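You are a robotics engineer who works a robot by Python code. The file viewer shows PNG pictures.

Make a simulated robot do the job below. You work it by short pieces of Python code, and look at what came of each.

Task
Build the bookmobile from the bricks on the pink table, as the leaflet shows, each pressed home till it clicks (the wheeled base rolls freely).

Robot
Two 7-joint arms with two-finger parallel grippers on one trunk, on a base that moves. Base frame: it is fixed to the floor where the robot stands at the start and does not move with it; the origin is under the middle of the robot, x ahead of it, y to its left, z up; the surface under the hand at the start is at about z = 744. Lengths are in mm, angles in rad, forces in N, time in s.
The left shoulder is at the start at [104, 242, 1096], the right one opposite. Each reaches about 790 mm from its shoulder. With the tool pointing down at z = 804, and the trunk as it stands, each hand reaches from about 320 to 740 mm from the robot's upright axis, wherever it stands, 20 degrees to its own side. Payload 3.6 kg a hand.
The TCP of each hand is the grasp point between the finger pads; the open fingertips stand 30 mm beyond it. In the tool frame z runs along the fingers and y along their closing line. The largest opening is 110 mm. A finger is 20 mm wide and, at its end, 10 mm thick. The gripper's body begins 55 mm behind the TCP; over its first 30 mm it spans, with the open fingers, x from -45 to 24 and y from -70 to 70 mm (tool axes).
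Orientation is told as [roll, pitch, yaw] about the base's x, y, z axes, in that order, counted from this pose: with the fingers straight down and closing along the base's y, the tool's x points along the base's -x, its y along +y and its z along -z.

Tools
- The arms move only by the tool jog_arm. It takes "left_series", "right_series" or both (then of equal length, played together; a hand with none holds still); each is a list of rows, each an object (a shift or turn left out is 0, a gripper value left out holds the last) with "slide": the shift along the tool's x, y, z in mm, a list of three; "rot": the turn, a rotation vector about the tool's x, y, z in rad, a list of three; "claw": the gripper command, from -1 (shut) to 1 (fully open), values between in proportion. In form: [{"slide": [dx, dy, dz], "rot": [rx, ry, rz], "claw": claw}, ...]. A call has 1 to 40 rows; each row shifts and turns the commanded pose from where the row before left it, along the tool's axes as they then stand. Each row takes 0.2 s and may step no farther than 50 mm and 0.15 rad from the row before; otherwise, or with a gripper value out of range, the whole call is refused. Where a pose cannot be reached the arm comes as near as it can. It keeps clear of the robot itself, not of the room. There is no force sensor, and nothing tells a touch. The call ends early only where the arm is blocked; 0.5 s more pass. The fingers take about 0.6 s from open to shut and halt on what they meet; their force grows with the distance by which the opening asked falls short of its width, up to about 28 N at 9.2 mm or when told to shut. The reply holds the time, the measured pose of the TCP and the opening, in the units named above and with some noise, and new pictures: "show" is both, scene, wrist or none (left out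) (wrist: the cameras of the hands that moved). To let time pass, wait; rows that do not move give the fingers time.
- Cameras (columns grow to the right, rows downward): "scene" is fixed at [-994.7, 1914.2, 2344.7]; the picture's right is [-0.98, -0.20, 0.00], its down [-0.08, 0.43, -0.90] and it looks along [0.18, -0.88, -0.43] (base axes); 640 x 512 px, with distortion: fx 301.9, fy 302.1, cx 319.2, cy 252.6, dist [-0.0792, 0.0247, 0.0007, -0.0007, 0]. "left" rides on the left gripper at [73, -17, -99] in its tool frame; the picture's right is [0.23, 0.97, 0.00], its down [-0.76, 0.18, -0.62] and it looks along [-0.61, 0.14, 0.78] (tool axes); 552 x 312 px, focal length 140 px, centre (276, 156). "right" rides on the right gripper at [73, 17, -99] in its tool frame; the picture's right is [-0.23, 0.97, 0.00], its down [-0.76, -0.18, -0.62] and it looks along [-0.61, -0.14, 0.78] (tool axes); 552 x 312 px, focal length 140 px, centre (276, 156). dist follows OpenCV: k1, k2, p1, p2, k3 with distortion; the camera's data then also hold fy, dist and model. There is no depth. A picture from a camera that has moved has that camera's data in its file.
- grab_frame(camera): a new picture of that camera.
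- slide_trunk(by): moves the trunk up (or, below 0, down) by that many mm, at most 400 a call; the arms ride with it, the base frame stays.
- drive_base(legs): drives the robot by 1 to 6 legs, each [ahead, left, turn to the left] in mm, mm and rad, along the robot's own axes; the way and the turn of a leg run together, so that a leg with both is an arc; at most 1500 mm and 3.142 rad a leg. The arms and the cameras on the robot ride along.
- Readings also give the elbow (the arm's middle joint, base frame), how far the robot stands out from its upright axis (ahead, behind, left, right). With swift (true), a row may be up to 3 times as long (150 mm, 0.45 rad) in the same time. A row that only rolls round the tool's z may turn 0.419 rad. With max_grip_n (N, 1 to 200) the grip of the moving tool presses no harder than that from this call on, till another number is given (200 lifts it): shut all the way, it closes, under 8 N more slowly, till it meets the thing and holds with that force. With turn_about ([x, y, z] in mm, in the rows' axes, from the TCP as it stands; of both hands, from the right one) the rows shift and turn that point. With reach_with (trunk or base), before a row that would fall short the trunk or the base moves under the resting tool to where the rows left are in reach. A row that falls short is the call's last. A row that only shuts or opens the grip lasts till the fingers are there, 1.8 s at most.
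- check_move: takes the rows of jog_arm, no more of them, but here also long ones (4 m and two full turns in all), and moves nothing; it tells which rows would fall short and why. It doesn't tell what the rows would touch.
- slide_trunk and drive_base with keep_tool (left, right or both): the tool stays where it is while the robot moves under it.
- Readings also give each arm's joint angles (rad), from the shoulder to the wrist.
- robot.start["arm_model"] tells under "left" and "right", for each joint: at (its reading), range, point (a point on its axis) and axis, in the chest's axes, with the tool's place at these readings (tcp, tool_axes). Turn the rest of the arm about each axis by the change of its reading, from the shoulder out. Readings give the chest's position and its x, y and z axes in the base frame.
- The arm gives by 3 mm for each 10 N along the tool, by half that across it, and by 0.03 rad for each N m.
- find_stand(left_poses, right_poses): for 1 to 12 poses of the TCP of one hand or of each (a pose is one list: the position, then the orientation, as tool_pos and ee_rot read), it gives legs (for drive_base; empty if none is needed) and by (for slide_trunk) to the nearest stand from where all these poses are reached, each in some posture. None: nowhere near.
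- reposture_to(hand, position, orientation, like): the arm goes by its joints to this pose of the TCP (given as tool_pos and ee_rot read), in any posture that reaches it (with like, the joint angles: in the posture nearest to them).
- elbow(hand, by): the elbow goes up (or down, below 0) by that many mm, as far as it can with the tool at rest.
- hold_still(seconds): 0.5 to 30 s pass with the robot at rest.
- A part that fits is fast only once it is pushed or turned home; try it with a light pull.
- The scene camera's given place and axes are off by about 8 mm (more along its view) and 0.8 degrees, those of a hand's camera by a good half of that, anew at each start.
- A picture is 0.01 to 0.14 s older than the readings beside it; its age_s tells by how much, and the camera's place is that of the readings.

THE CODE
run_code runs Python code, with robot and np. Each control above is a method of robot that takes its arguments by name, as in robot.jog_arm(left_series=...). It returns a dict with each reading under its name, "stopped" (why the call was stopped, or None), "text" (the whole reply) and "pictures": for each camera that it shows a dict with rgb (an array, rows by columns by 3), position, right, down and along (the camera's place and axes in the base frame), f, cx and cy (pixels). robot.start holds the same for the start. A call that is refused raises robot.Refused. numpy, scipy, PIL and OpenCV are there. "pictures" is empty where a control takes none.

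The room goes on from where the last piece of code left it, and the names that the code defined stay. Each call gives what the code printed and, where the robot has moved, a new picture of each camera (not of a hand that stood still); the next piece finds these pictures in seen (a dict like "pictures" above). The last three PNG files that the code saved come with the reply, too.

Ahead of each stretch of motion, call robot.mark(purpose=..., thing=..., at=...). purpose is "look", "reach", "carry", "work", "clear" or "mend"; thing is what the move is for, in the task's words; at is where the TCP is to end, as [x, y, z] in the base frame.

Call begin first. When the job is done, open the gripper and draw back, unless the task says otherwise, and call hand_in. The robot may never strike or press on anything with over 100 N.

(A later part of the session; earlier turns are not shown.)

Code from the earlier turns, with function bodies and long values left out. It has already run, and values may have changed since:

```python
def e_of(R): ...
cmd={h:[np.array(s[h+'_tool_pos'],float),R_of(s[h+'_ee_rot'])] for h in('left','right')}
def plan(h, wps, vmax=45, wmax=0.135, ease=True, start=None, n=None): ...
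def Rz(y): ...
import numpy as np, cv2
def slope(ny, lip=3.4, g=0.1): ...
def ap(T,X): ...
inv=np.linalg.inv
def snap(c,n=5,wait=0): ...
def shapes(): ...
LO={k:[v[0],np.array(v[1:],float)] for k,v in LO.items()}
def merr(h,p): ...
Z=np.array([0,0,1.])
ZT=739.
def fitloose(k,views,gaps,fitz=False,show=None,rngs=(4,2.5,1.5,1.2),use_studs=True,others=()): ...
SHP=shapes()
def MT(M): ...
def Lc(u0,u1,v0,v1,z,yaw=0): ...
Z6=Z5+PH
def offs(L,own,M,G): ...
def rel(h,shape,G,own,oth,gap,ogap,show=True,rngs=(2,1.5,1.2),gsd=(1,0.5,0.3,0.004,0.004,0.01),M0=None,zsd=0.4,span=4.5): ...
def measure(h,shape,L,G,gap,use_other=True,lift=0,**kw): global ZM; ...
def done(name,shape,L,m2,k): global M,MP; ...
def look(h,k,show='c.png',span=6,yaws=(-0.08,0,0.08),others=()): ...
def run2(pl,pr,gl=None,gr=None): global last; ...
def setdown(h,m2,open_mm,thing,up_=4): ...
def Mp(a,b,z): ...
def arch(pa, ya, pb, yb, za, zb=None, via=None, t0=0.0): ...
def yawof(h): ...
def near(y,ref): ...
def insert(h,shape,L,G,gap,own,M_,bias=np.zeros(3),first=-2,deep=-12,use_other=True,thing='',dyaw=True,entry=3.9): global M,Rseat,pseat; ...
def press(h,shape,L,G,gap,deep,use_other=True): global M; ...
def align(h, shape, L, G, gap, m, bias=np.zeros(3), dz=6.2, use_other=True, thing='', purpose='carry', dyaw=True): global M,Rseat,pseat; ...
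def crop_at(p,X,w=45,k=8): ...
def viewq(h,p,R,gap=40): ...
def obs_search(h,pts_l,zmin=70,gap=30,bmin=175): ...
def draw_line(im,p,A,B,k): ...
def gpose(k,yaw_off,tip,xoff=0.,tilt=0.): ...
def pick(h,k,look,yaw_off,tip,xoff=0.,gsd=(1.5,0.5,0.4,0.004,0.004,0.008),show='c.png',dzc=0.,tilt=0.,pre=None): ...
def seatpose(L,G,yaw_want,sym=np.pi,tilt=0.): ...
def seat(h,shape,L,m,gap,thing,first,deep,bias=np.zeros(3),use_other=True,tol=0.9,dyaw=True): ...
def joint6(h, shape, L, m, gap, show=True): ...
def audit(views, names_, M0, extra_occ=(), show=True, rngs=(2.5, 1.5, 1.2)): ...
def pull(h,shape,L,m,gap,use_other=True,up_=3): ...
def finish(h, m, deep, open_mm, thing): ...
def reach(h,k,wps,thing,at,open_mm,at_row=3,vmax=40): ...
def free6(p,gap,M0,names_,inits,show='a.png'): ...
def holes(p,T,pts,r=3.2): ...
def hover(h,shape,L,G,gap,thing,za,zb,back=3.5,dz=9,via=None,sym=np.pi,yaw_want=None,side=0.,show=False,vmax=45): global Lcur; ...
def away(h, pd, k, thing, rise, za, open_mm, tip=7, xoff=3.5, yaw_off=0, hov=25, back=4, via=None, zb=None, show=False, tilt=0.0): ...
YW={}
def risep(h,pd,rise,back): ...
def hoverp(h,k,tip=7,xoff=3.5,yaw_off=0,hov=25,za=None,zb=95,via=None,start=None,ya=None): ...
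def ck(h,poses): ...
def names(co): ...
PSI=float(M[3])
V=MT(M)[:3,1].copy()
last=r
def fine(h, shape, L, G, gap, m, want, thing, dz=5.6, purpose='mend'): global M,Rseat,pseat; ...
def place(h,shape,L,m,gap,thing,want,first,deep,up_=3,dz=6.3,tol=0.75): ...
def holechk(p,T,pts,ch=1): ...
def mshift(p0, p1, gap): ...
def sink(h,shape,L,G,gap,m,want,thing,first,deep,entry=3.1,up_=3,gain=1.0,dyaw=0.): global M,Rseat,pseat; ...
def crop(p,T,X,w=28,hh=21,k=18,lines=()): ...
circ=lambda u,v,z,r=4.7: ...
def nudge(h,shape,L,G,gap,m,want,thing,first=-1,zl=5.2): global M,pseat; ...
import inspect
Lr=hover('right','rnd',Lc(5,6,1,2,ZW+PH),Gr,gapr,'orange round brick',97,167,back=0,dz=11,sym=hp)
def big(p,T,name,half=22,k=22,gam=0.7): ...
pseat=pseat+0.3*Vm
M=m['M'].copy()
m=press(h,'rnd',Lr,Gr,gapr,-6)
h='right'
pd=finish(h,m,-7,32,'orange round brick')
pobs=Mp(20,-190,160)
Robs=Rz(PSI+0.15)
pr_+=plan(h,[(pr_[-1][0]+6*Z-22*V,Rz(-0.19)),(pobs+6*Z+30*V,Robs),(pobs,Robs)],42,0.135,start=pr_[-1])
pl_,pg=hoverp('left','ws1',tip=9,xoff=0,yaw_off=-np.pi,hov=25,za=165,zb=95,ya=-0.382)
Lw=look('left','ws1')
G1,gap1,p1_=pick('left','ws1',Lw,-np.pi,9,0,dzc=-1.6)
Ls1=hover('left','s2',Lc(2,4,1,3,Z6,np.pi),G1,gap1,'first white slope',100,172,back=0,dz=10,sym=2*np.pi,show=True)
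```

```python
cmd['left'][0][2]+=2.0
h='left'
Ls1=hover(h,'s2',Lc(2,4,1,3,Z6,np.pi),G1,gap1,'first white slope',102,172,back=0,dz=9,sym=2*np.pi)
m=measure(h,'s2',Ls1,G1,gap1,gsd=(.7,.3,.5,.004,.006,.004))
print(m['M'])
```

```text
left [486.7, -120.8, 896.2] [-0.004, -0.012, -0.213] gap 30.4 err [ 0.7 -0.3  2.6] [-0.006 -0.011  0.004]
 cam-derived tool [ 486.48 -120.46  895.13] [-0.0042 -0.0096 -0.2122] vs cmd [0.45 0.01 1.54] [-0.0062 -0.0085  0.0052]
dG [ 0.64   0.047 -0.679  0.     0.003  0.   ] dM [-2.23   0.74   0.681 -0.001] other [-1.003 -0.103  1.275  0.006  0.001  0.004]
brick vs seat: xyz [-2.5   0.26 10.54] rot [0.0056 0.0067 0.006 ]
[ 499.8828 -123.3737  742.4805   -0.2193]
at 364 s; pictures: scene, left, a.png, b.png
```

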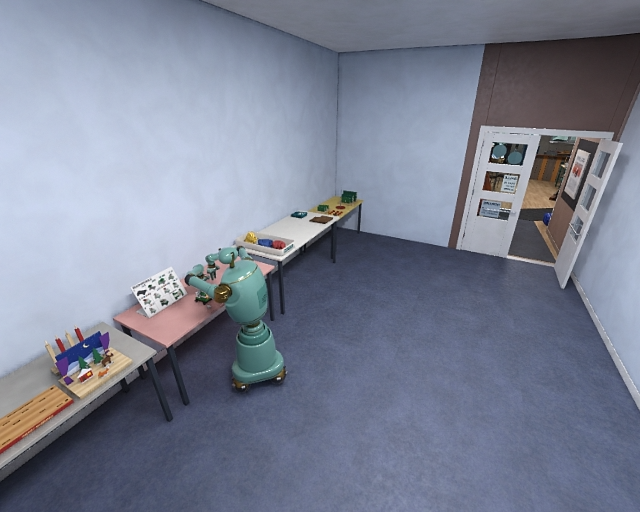

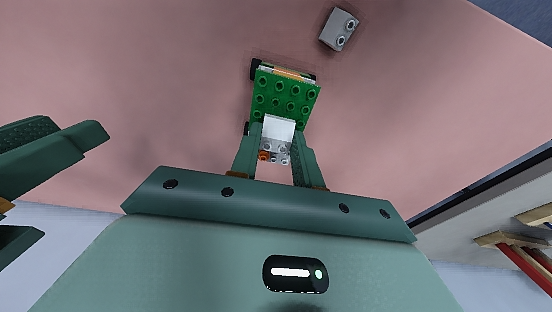

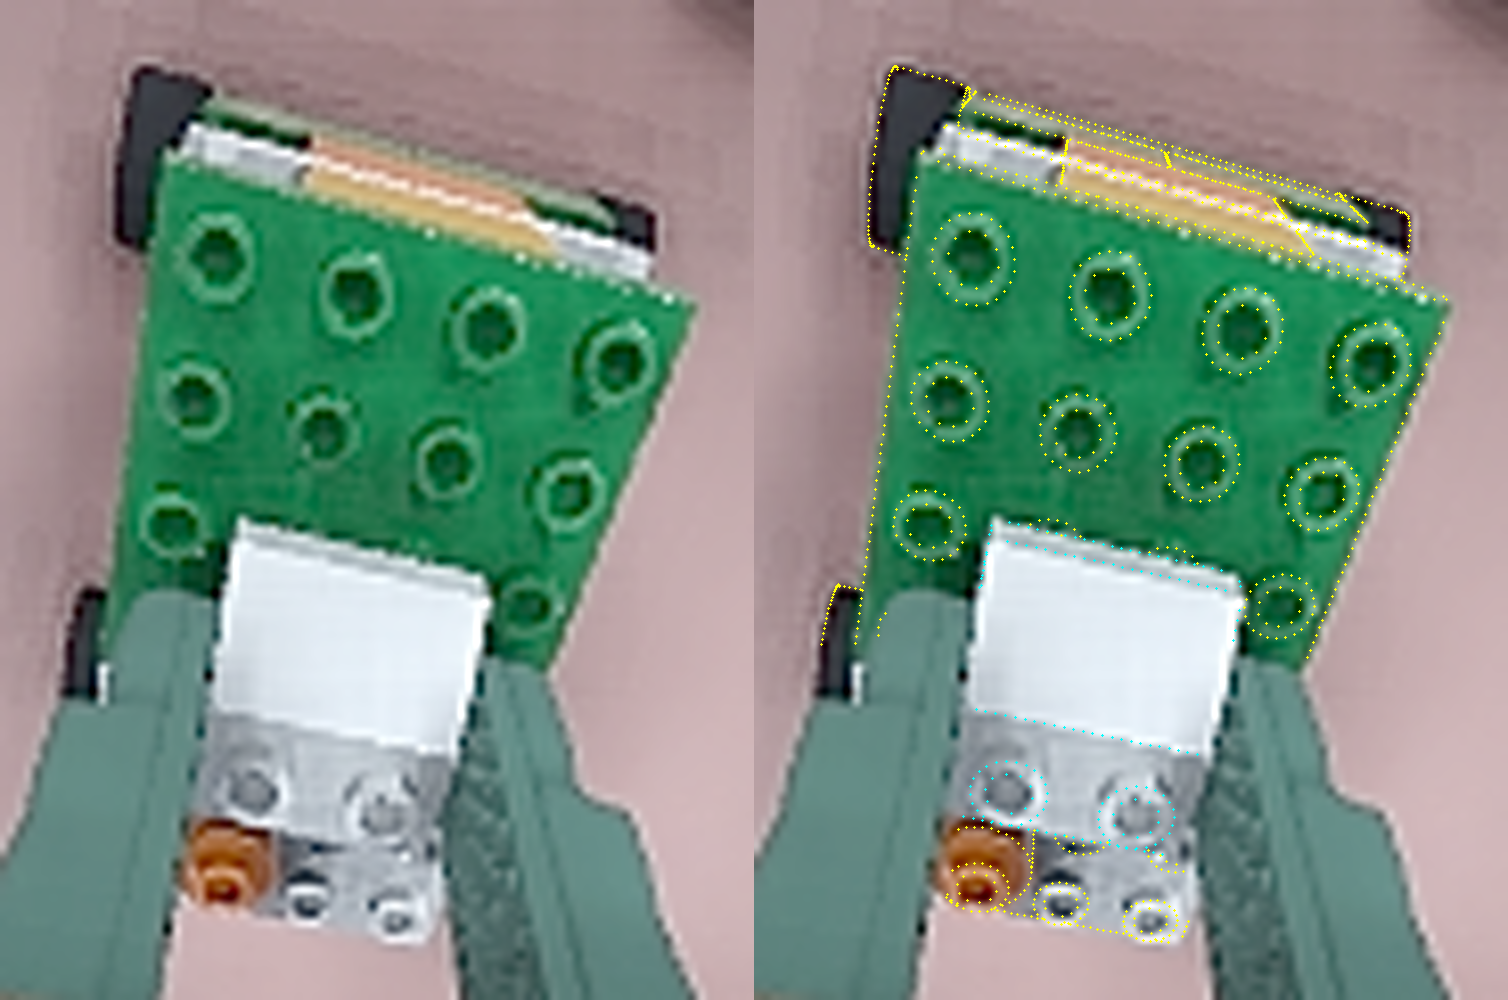

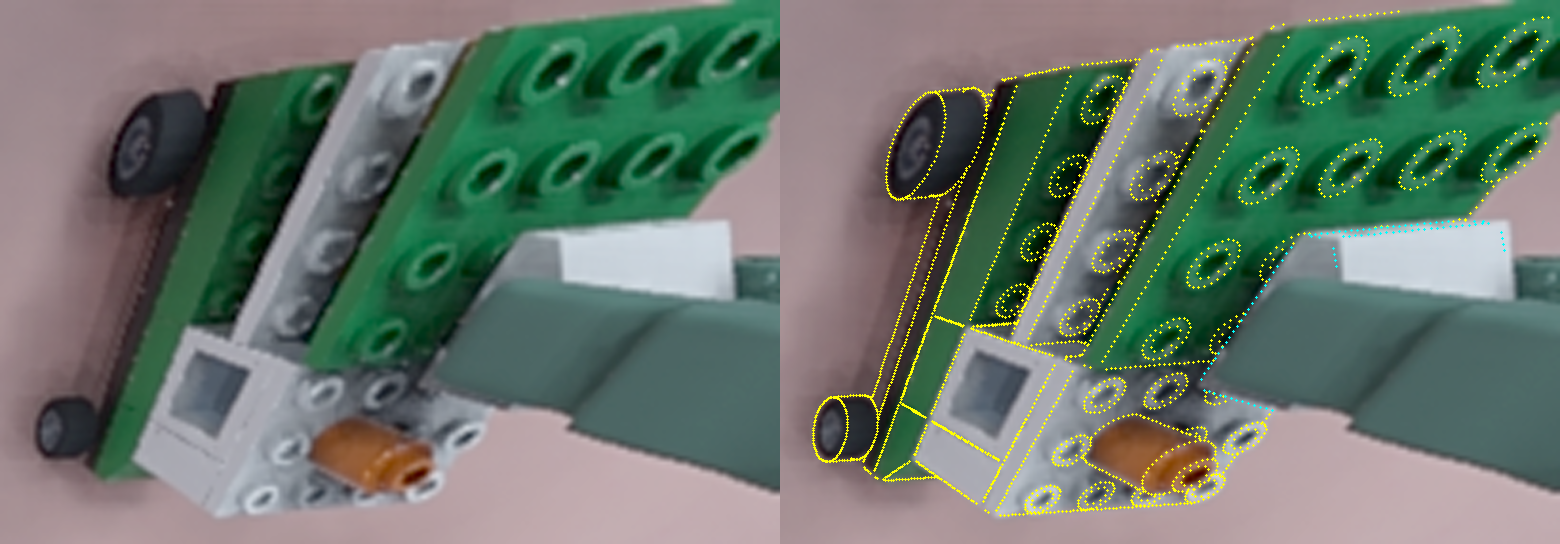

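```python
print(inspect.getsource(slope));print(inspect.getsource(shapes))
s2old=SHP['s2']
def s2lip(lip):
    q=[dict(e) for e in s2old];Vv=q[0]['V'].copy();Vv[[2,7],2]=lip
    from scipy.spatial import ConvexHull
    q[0]={k:v for k,v in q[0].items() if k in('t','E')};q[0]['V']=Vv
    eq=np.unique(ConvexHull(Vv).equations.round(5),axis=0);q[0]['eq']=eq
    return q
print(s2old[0].keys())
for lip in(5.8,6.4,7.0):
    SHP['s2']=s2lip(lip);print('lip',lip)
    M1,Gt=rel(h,'s2',G1,m['own'],m['oth'],gap1,last['right_finger_gap'],gsd=(.7,.3,.5,.004,.006,.004),M0=m['M'],show=(lip==6.4));offs(Ls1,m['own'],M1,Gt)
SHP['s2']=s2old
```

```text
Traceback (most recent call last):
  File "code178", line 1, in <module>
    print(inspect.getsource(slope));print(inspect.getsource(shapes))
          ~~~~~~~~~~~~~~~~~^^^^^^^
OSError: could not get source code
at 364 s; pictures: none, as the robot has not moved
```

```python
s2old=SHP['s2']
def s2lip(lip):
    q=[dict(e) for e in s2old];Vv=q[0]['V'].copy();Vv[[2,7],2]=lip
    from scipy.spatial import ConvexHull
    q[0]={k:v for k,v in q[0].items() if k in('t','E')};q[0]['V']=Vv
    eq=np.unique(ConvexHull(Vv).equations.round(5),axis=0);q[0]['eq']=eq
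    return q
print(s2old[0].keys())
for lip in(5.8,6.4,7.0):
    SHP['s2']=s2lip(lip);print('lip',lip)
    M1,Gt=rel(h,'s2',G1,m['own'],m['oth'],gap1,last['right_finger_gap'],gsd=(.7,.3,.5,.004,.006,.004),M0=m['M'],show=(lip==6.4));offs(Ls1,m['own'],M1,Gt)
SHP['s2']=s2old
```

```text
dict_keys(['t', 'V', 'E', 'eq'])
lip 5.8
dG [ 0.64   0.047 -0.678  0.     0.003  0.   ] dM [ 0.002 -0.003  0.679 -0.   ] other [-1.004 -0.114  1.28   0.006  0.001  0.004]
brick vs seat: xyz [-2.49  0.26 10.54] rot [0.0056 0.0067 0.0061]
lip 6.4
dG [ 0.775  0.028 -0.844 -0.001  0.004  0.001] dM [0.025 0.002 0.643 0.   ] other [-0.968 -0.087  1.205  0.005  0.001  0.004]
brick vs seat: xyz [-2.33  0.28 10.74] rot [0.0051 0.0058 0.0053]
lip 7.0
dG [ 0.765  0.014 -0.733  0.     0.003  0.001] dM [0.007 0.005 0.696 0.   ] other [-1.018 -0.112  1.31   0.006  0.001  0.004]
brick vs seat: xyz [-2.37  0.3  10.58] rot [0.0057 0.007  0.0051]
at 364 s; pictures: a.png, b.png
```

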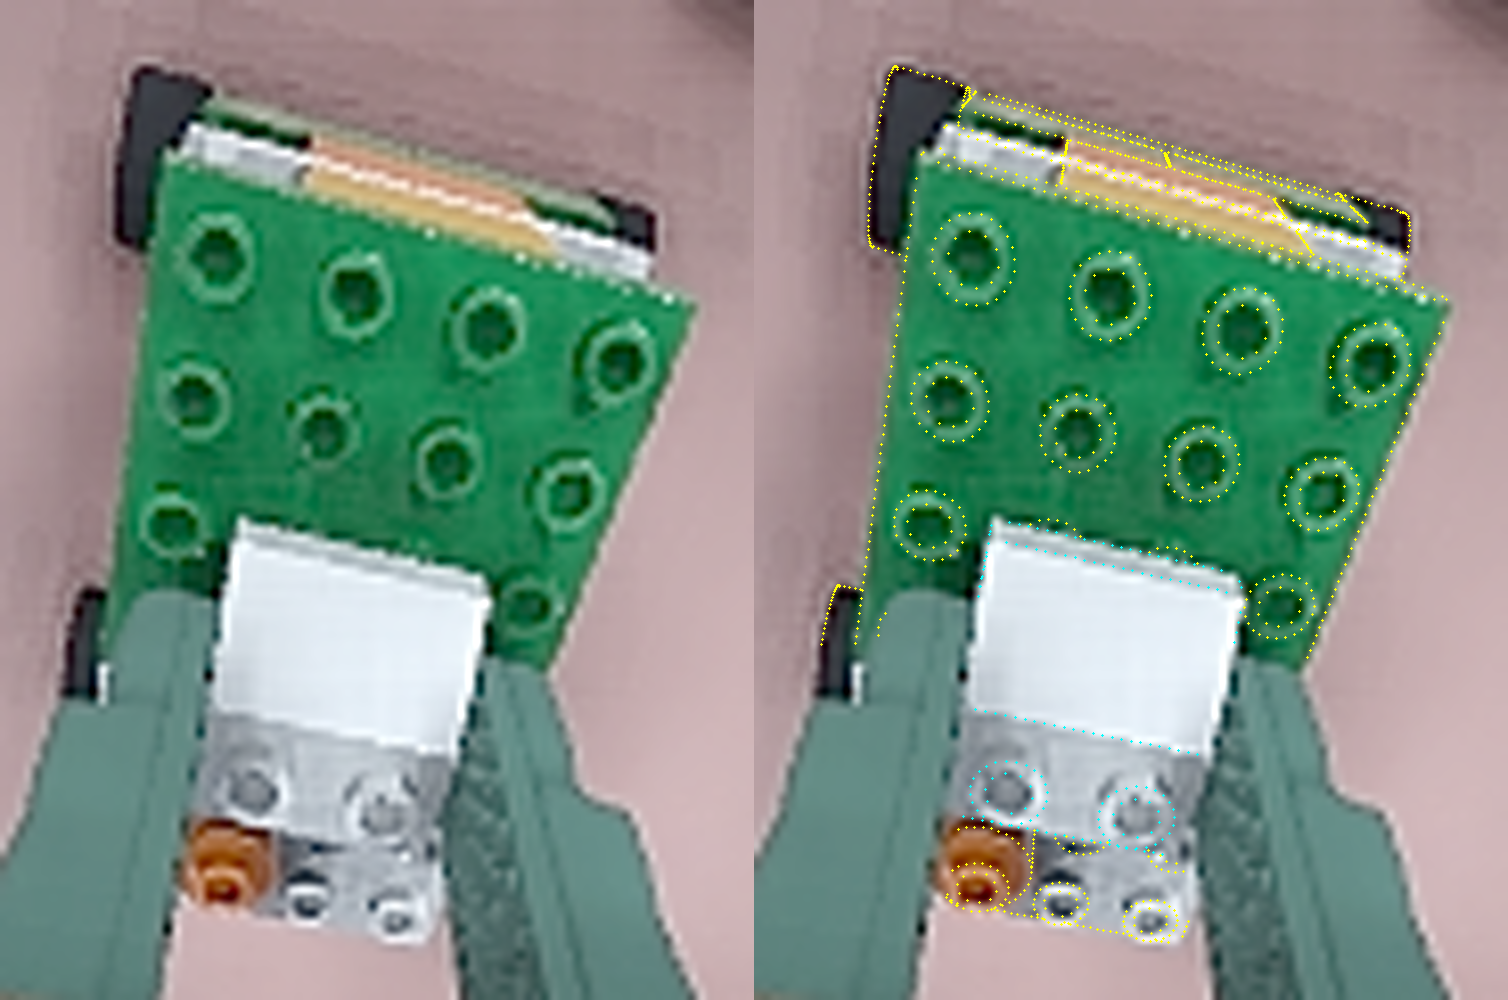

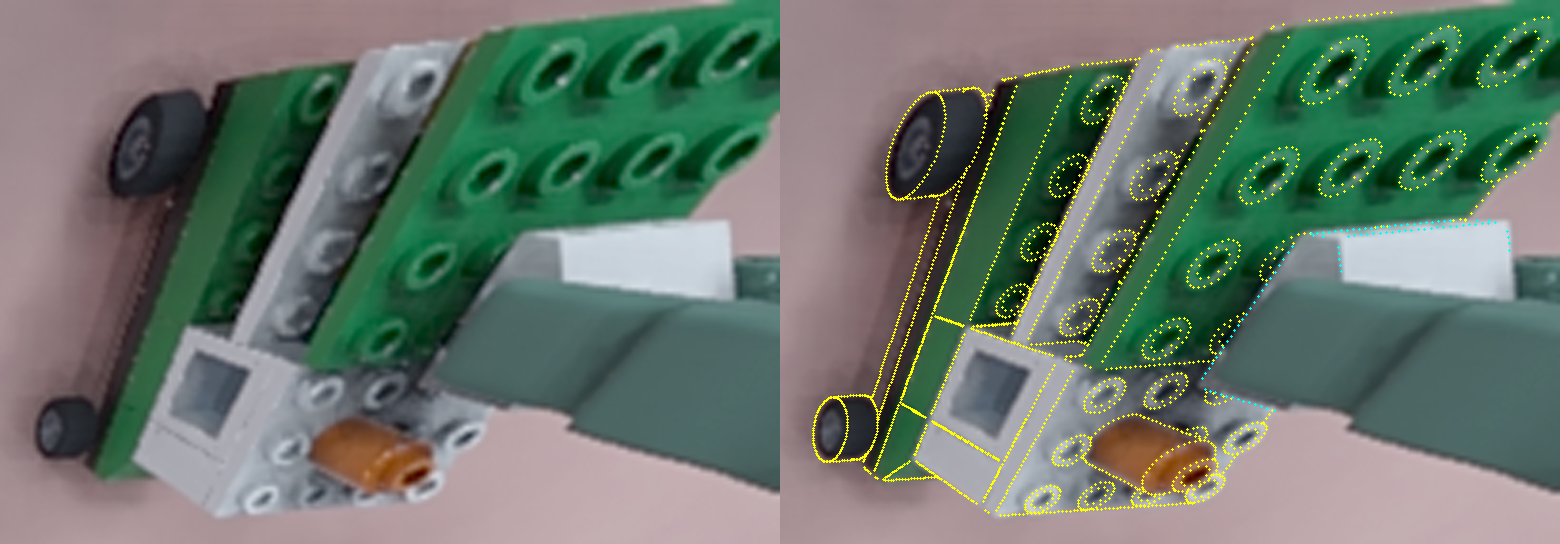

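```python
SHP['s2']=s2lip(6.4)
M1,Gt=rel(h,'s2',G1,m['own'],m['oth'],gap1,last['right_finger_gap'],gsd=(.7,.3,.5,.004,.006,.004),M0=m['M'],show=False)
m['M'],m['G']=M1,Gt;G1=Gt
m=align(h,'s2',Ls1,G1,gap1,m,dz=6.0,thing='first white slope',dyaw=True)
print(m['M'],m['G'][:3,3])
```

```text
dG [ 0.775  0.028 -0.844 -0.001  0.004  0.001] dM [0.025 0.002 0.643 0.   ] other [-0.968 -0.087  1.205  0.005  0.001  0.004]
 cam-derived tool [ 484.67 -119.6   889.88] [-0.0051 -0.0117 -0.2135] vs cmd [0.85 0.1  1.03] [-0.0075 -0.0103  0.0091]
dG [ 0.09  -0.007 -0.38   0.     0.    -0.   ] dM [ 0.359 -0.639  0.128  0.001] other [-0.573 -0.681  0.711  0.006  0.     0.004]
brick vs seat: xyz [ 0.13 -0.68  6.38] rot [0.0061 0.0076 0.0032]
[ 500.2666 -124.0107  741.9283   -0.2184] [ 0.4051 -0.0463 39.1693]
at 364 s; pictures: scene, left, a.png, b.png
```

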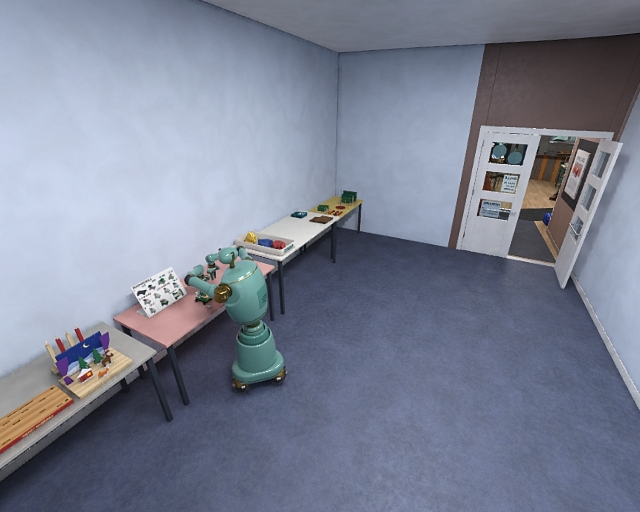

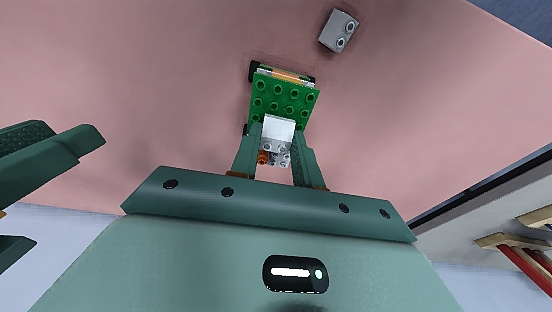

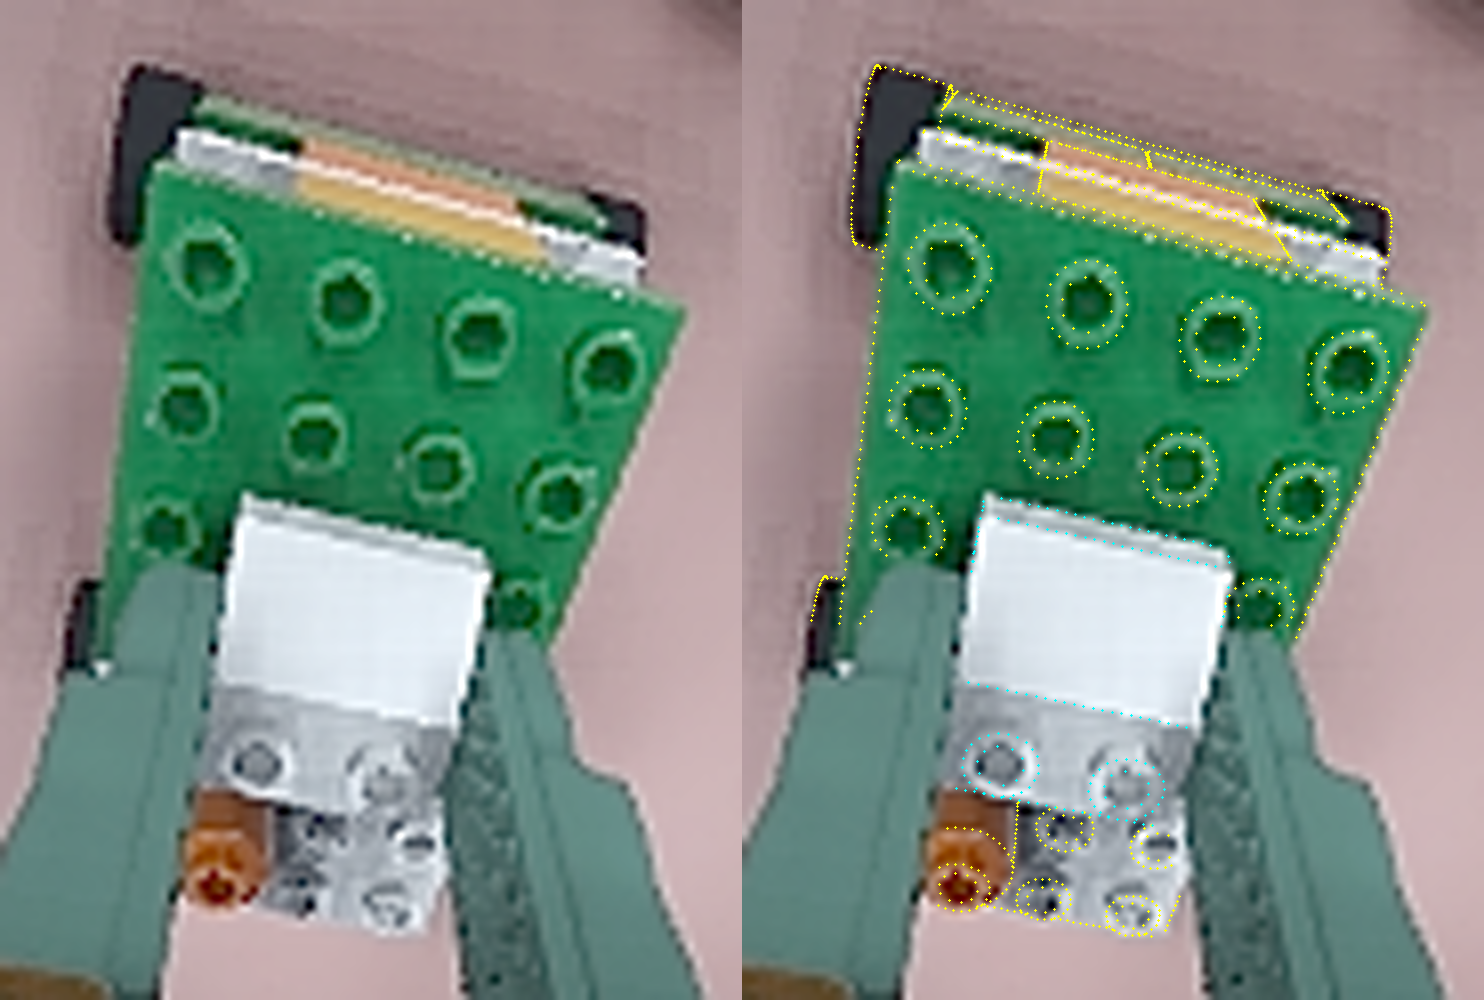

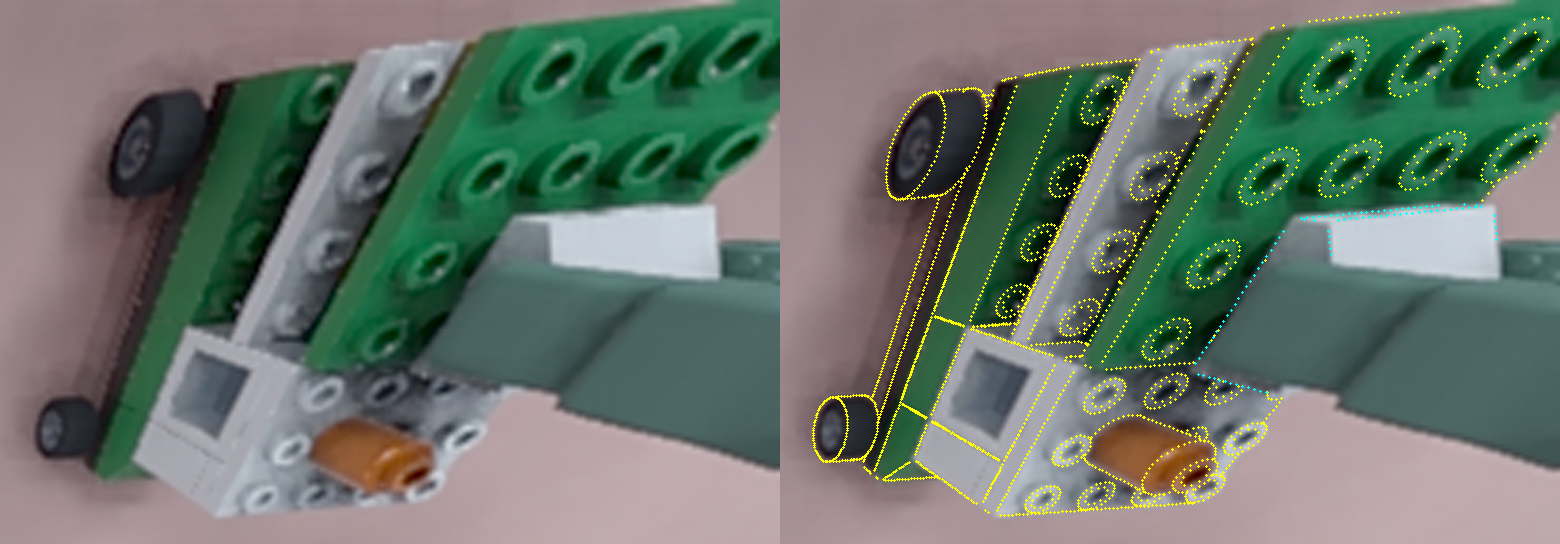

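```python
G1=m['G']
m,m2,ok=sink(h,'s2',Ls1,G1,gap1,m,(0.0,-0.1),'first white slope',first=0.0,deep=-9,entry=3.3,up_=2.5)
print(ok)
```

```text
cam-derived tool [ 484.21 -120.32  888.66] [ 0.0036 -0.0082 -0.2193] vs cmd [0.44 0.17 6.19] [ 0.0017 -0.0088  0.0033]
dG [ 0.149 -0.046 -0.184 -0.     0.003 -0.   ] dM [ 0.312  0.267  0.561 -0.002] other [ 0.562  0.233  1.613  0.007 -0.001  0.001]
brick vs seat: xyz [0.98 0.19 4.91] rot [-0.0029  0.0012 -0.0001]
force 20.6
NOT ENTERED
False
at 366 s; pictures: scene, a.png, b.png
```

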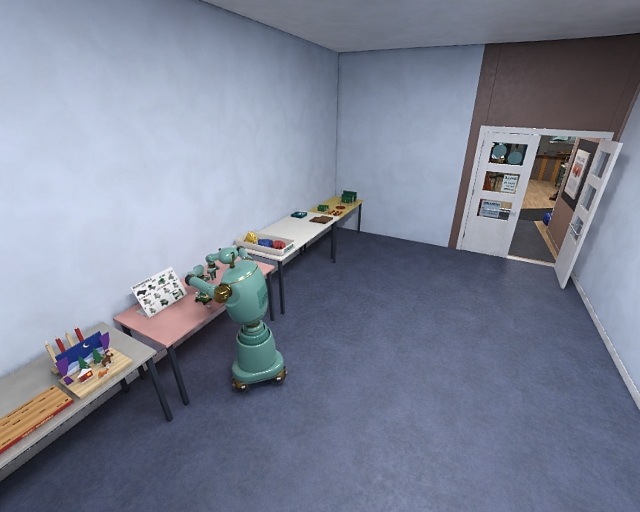

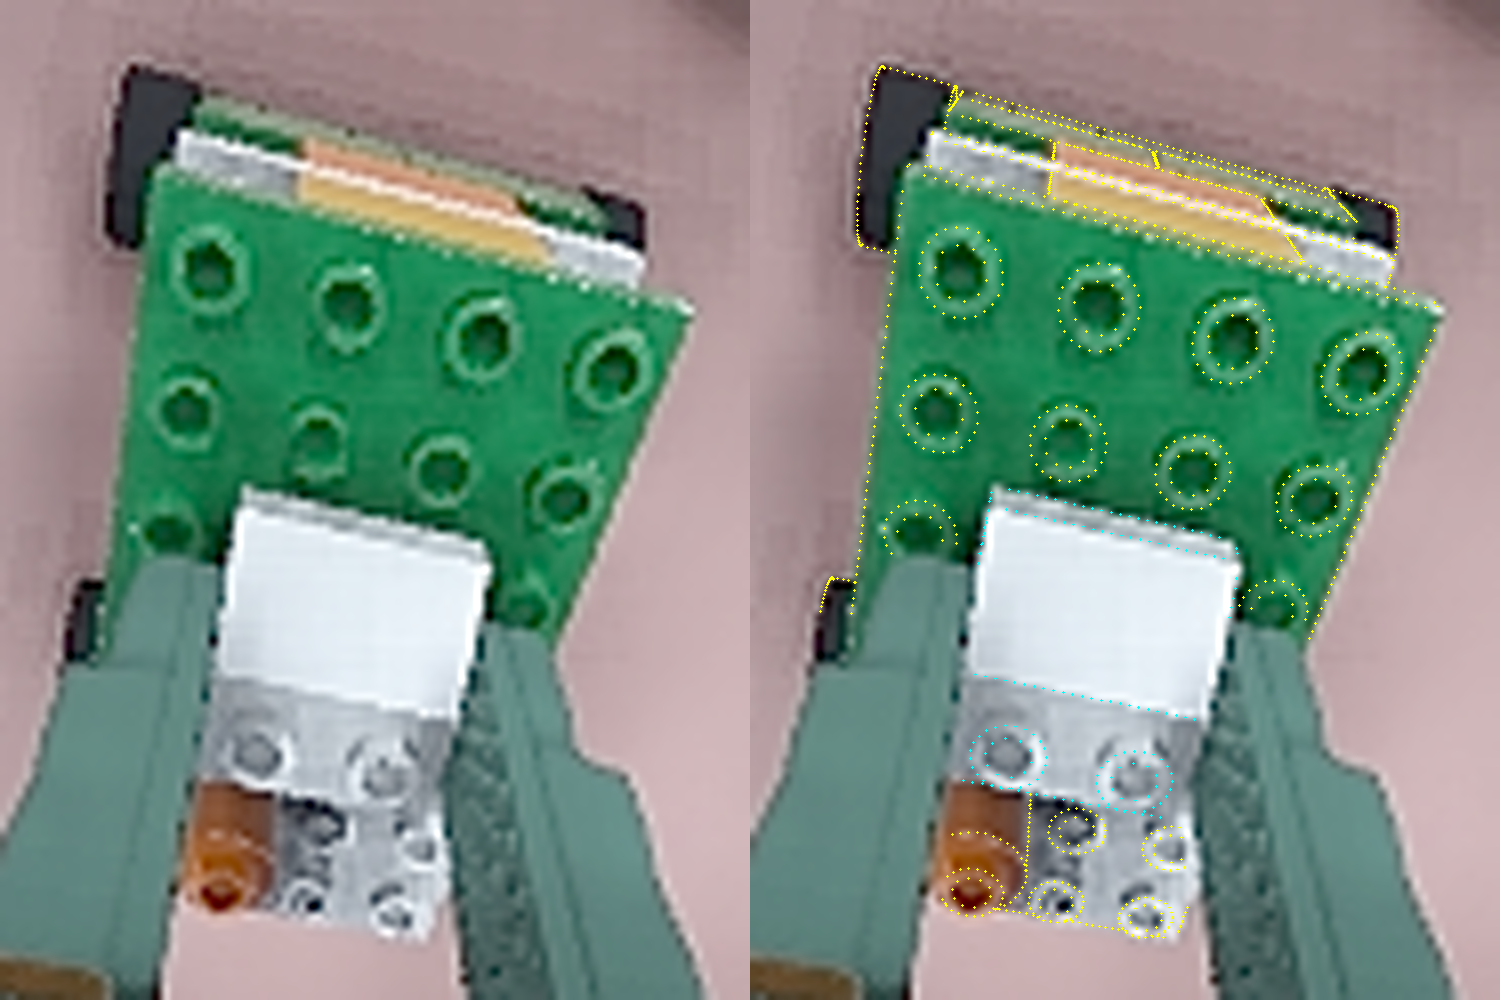

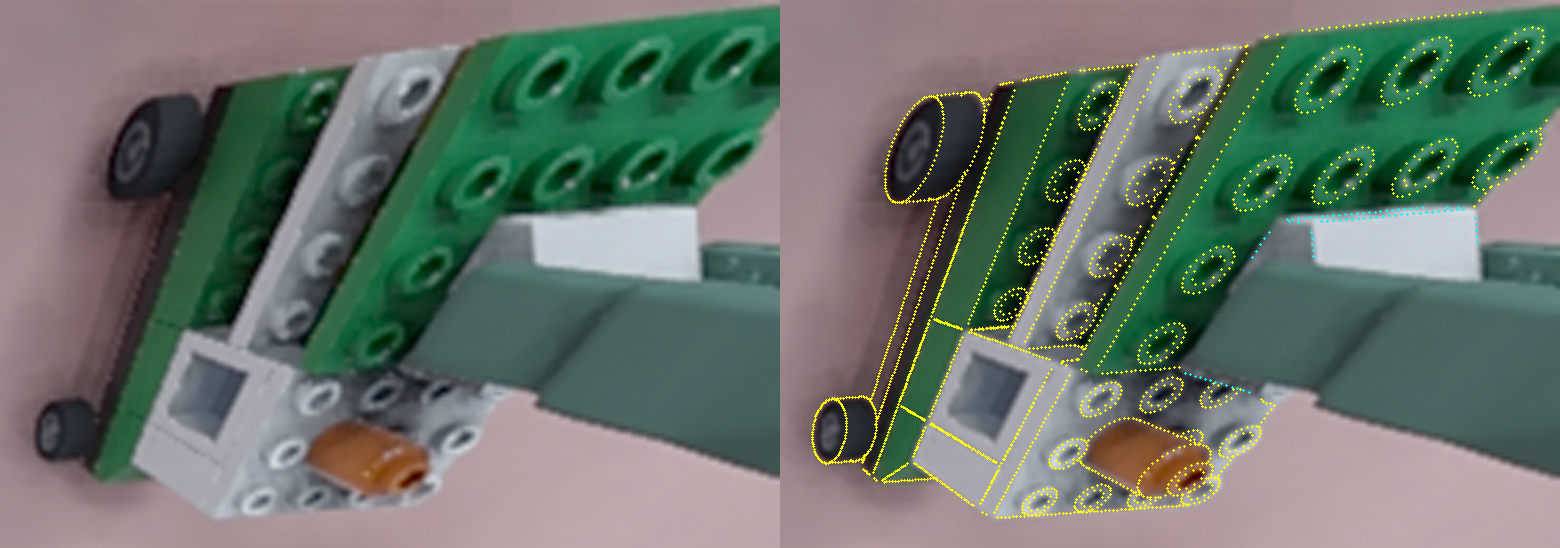

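```python
m=fine(h,'s2',Ls1,G1,gap1,m,(-0.1,0.0),'first white slope',dz=5.7)
print(m['force'],(cmd[h][0]-pseat).round(2))
```

```text
cam-derived tool [ 484.84 -120.29  890.8 ] [ 0.0012 -0.0037 -0.2225] vs cmd [0.17 0.21 1.35] [ 0.0004 -0.0039  0.0002]
dG [ 0.084 -0.016 -0.104  0.     0.     0.   ] dM [-0.037  0.215  0.149  0.001] other [0.11  0.86  1.303 0.007 0.002 0.002]
brick vs seat: xyz [0.38 0.27 7.38] rot [ 0.0001 -0.0007 -0.0053]
4.483406910215612 [0.  0.  5.7]
at 366 s; pictures: scene, a.png, b.png
```

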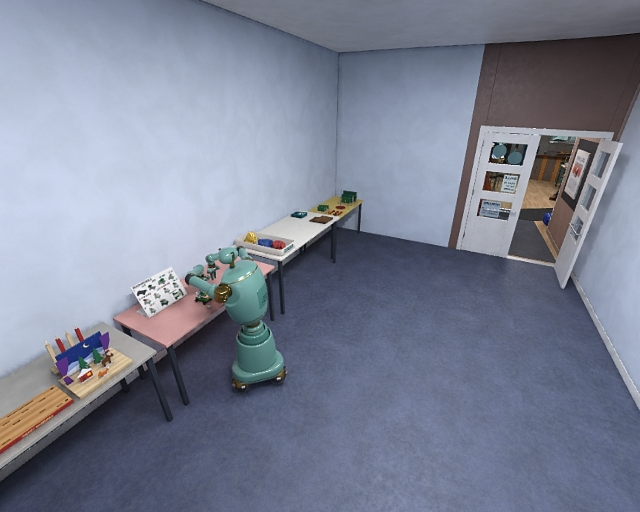

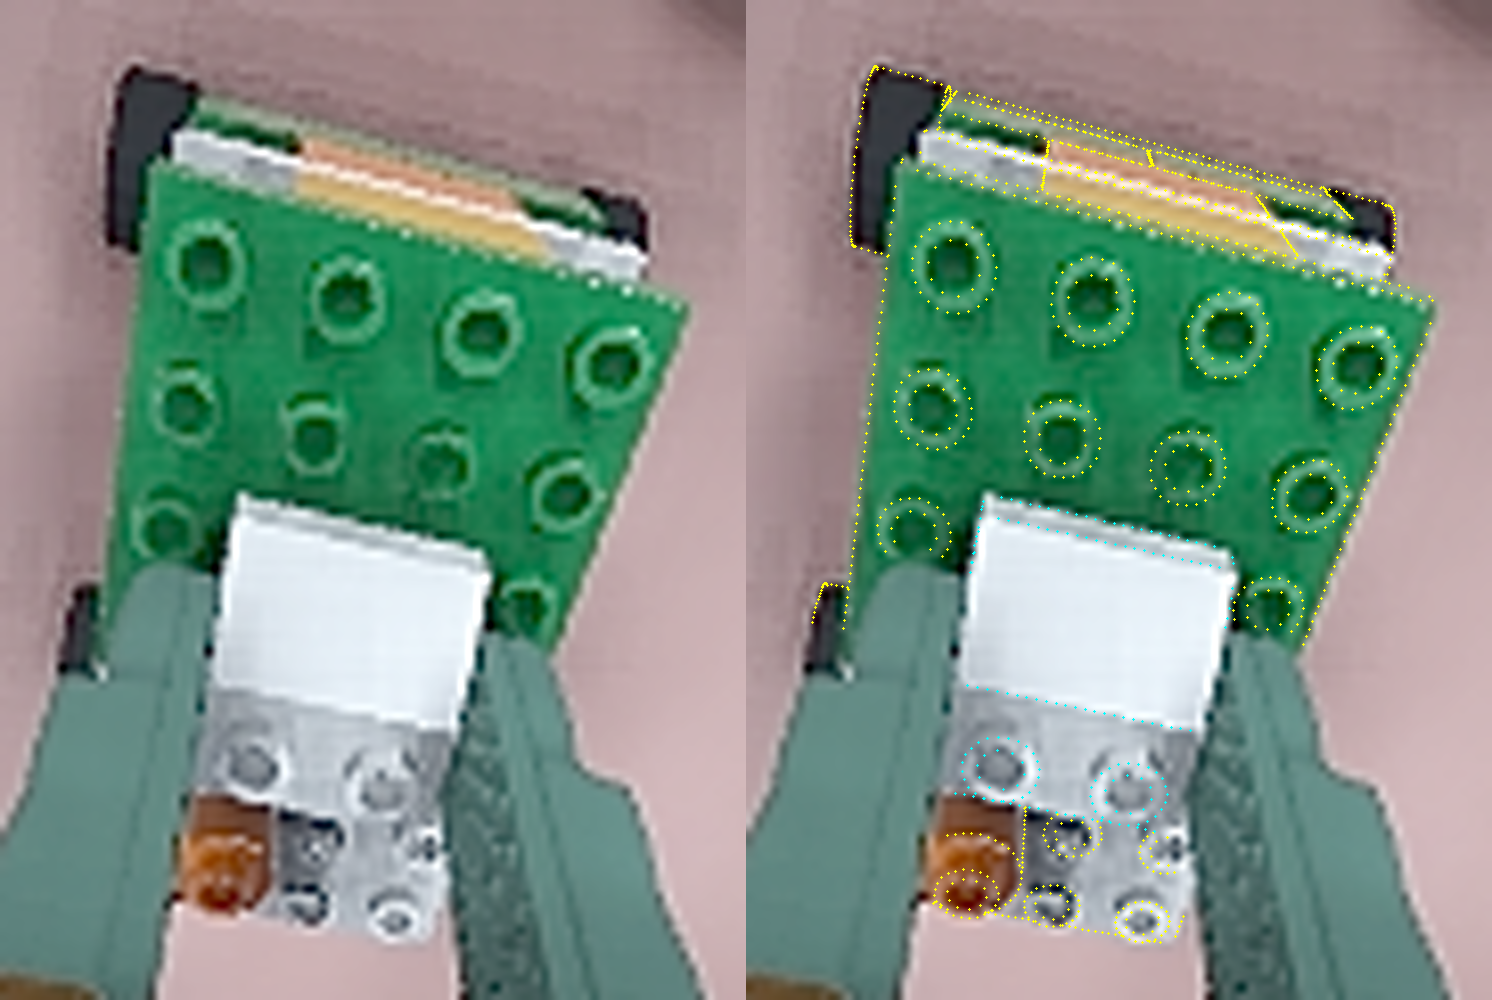

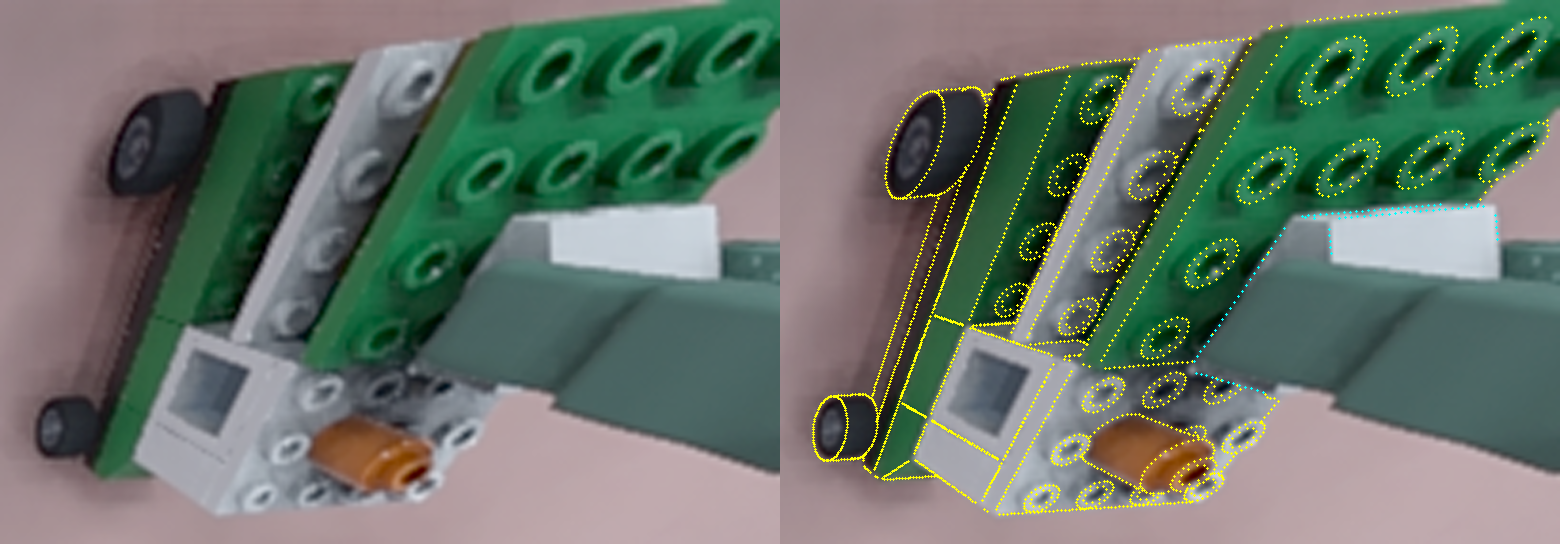

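```python
m,m2,ok=sink(h,'s2',Ls1,G1,gap1,m,(0.15,0.0),'first white slope',first=1.0,deep=-9,entry=3.9,up_=3)
print(ok)
```

```text
cam-derived tool [ 486.62 -120.44  887.48] [ 0.0014 -0.0035 -0.2182] vs cmd [ 1.38 -0.1   4.41] [ 0.0006 -0.0037  0.0044]
dG [ 0.118 -0.052 -0.188 -0.     0.002  0.   ] dM [ 1.177 -0.377  0.488  0.   ] other [0.677 0.494 1.743 0.006 0.001 0.002]
brick vs seat: xyz [-0.1  -0.06  3.81] rot [-0.0005 -0.0027 -0.0012]
force 14.7
 cam-derived tool [ 484.27 -120.63  884.33] [ 0.0069 -0.007  -0.2187] vs cmd [-0.97 -0.28 11.26] [ 0.0052 -0.0084  0.0039]
dG [ 0.218 -0.065 -0.414  0.     0.004 -0.   ] dM [-2.197  0.1    0.396  0.   ] other [-0.888 -1.173  2.354  0.005 -0.001  0.002]
brick vs seat: xyz [-0.04  0.05  0.98] rot [-0.0057 -0.0015 -0.0014]
force 37.5
NOT HOME
False
at 369 s; pictures: scene, left, a.png, b.png
```

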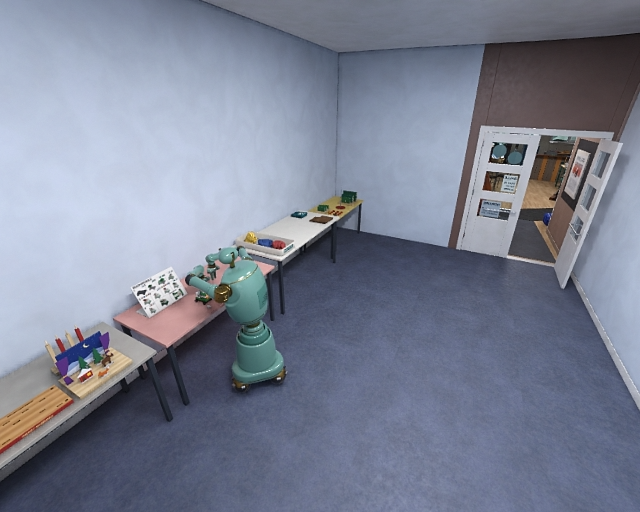

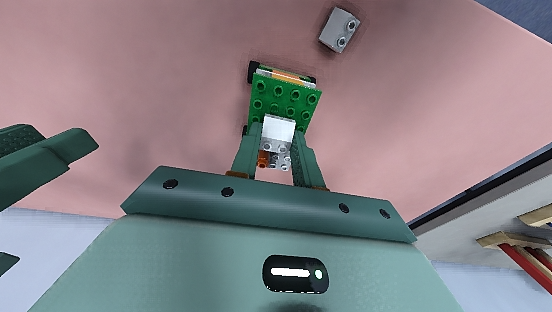

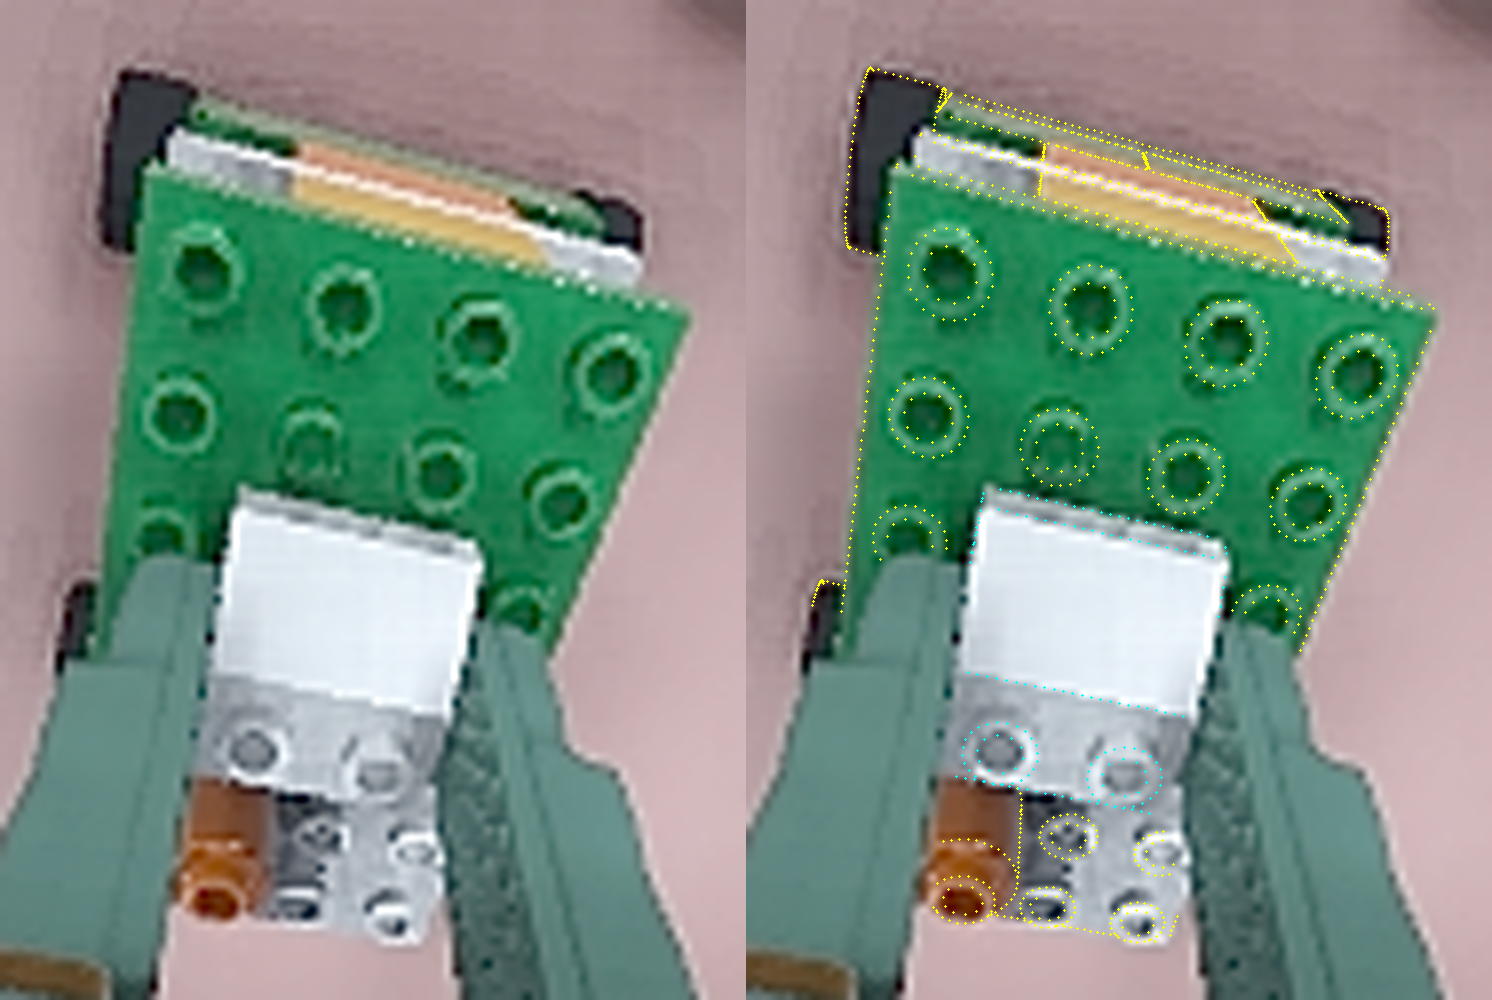

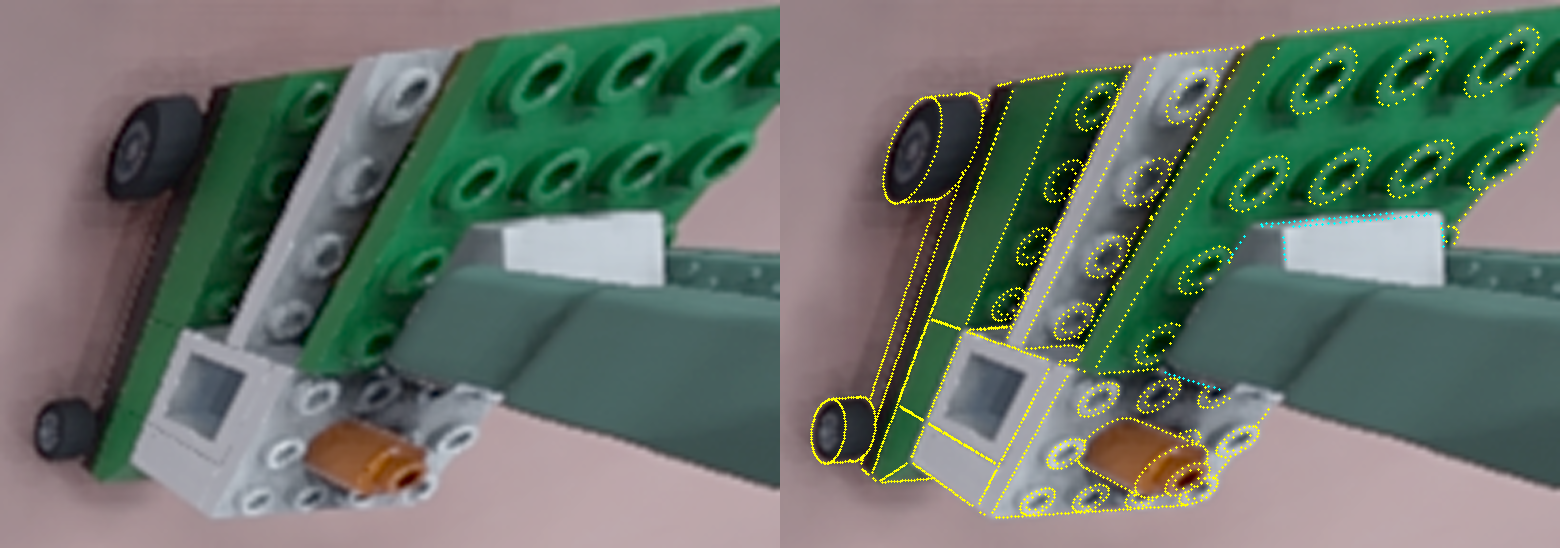

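```python
mp=m
m2,ok=pull(h,'s2',Ls1,m,gap1,up_=3.5);print(ok)
fitloose('ws2',[m['own']],[gap1],show='c.png');print(LO['ws2'],ap(inv(MT(m['M'])),np.r_[LO['ws2'][1][:2],ZT]).round(1))
```

```text
cam-derived tool [ 484.81 -120.03  886.3 ] [ 0.0022 -0.0022 -0.2195] vs cmd [-0.42  0.31  0.73] [ 0.0017 -0.0027  0.0032]
dG [ 0.296 -0.077 -0.62  -0.001  0.004 -0.001] dM [ 0.104  0.32   0.401 -0.002] other [-0.766  0.529  1.308  0.007 -0.005  0.004]
brick vs seat: xyz [-0.14 -0.1   0.7 ] rot [-0.0024 -0.0061  0.0004]
model [-0.327 -0.159 -0.589 -0.006  0.012  0.001] joint [ 0.034 -0.004  0.773 -0.008 -0.004  0.   ] other [-1.12   0.274  1.096  0.007  0.004  0.003]
pull: hand rose by 1.97 model by 2.46 holds
True
fit [396.562, -45.755, -2.017, 742.06] 
 sd [0.108, 0.138, 0.01, 0.01] 
 n,med [(149, 0.1)]
['s2', array([396.5621, -45.7547,  -2.0173])] [-117.4   53.9   -0.1]
at 370 s; pictures: scene, a.png, b.png, c.png
```

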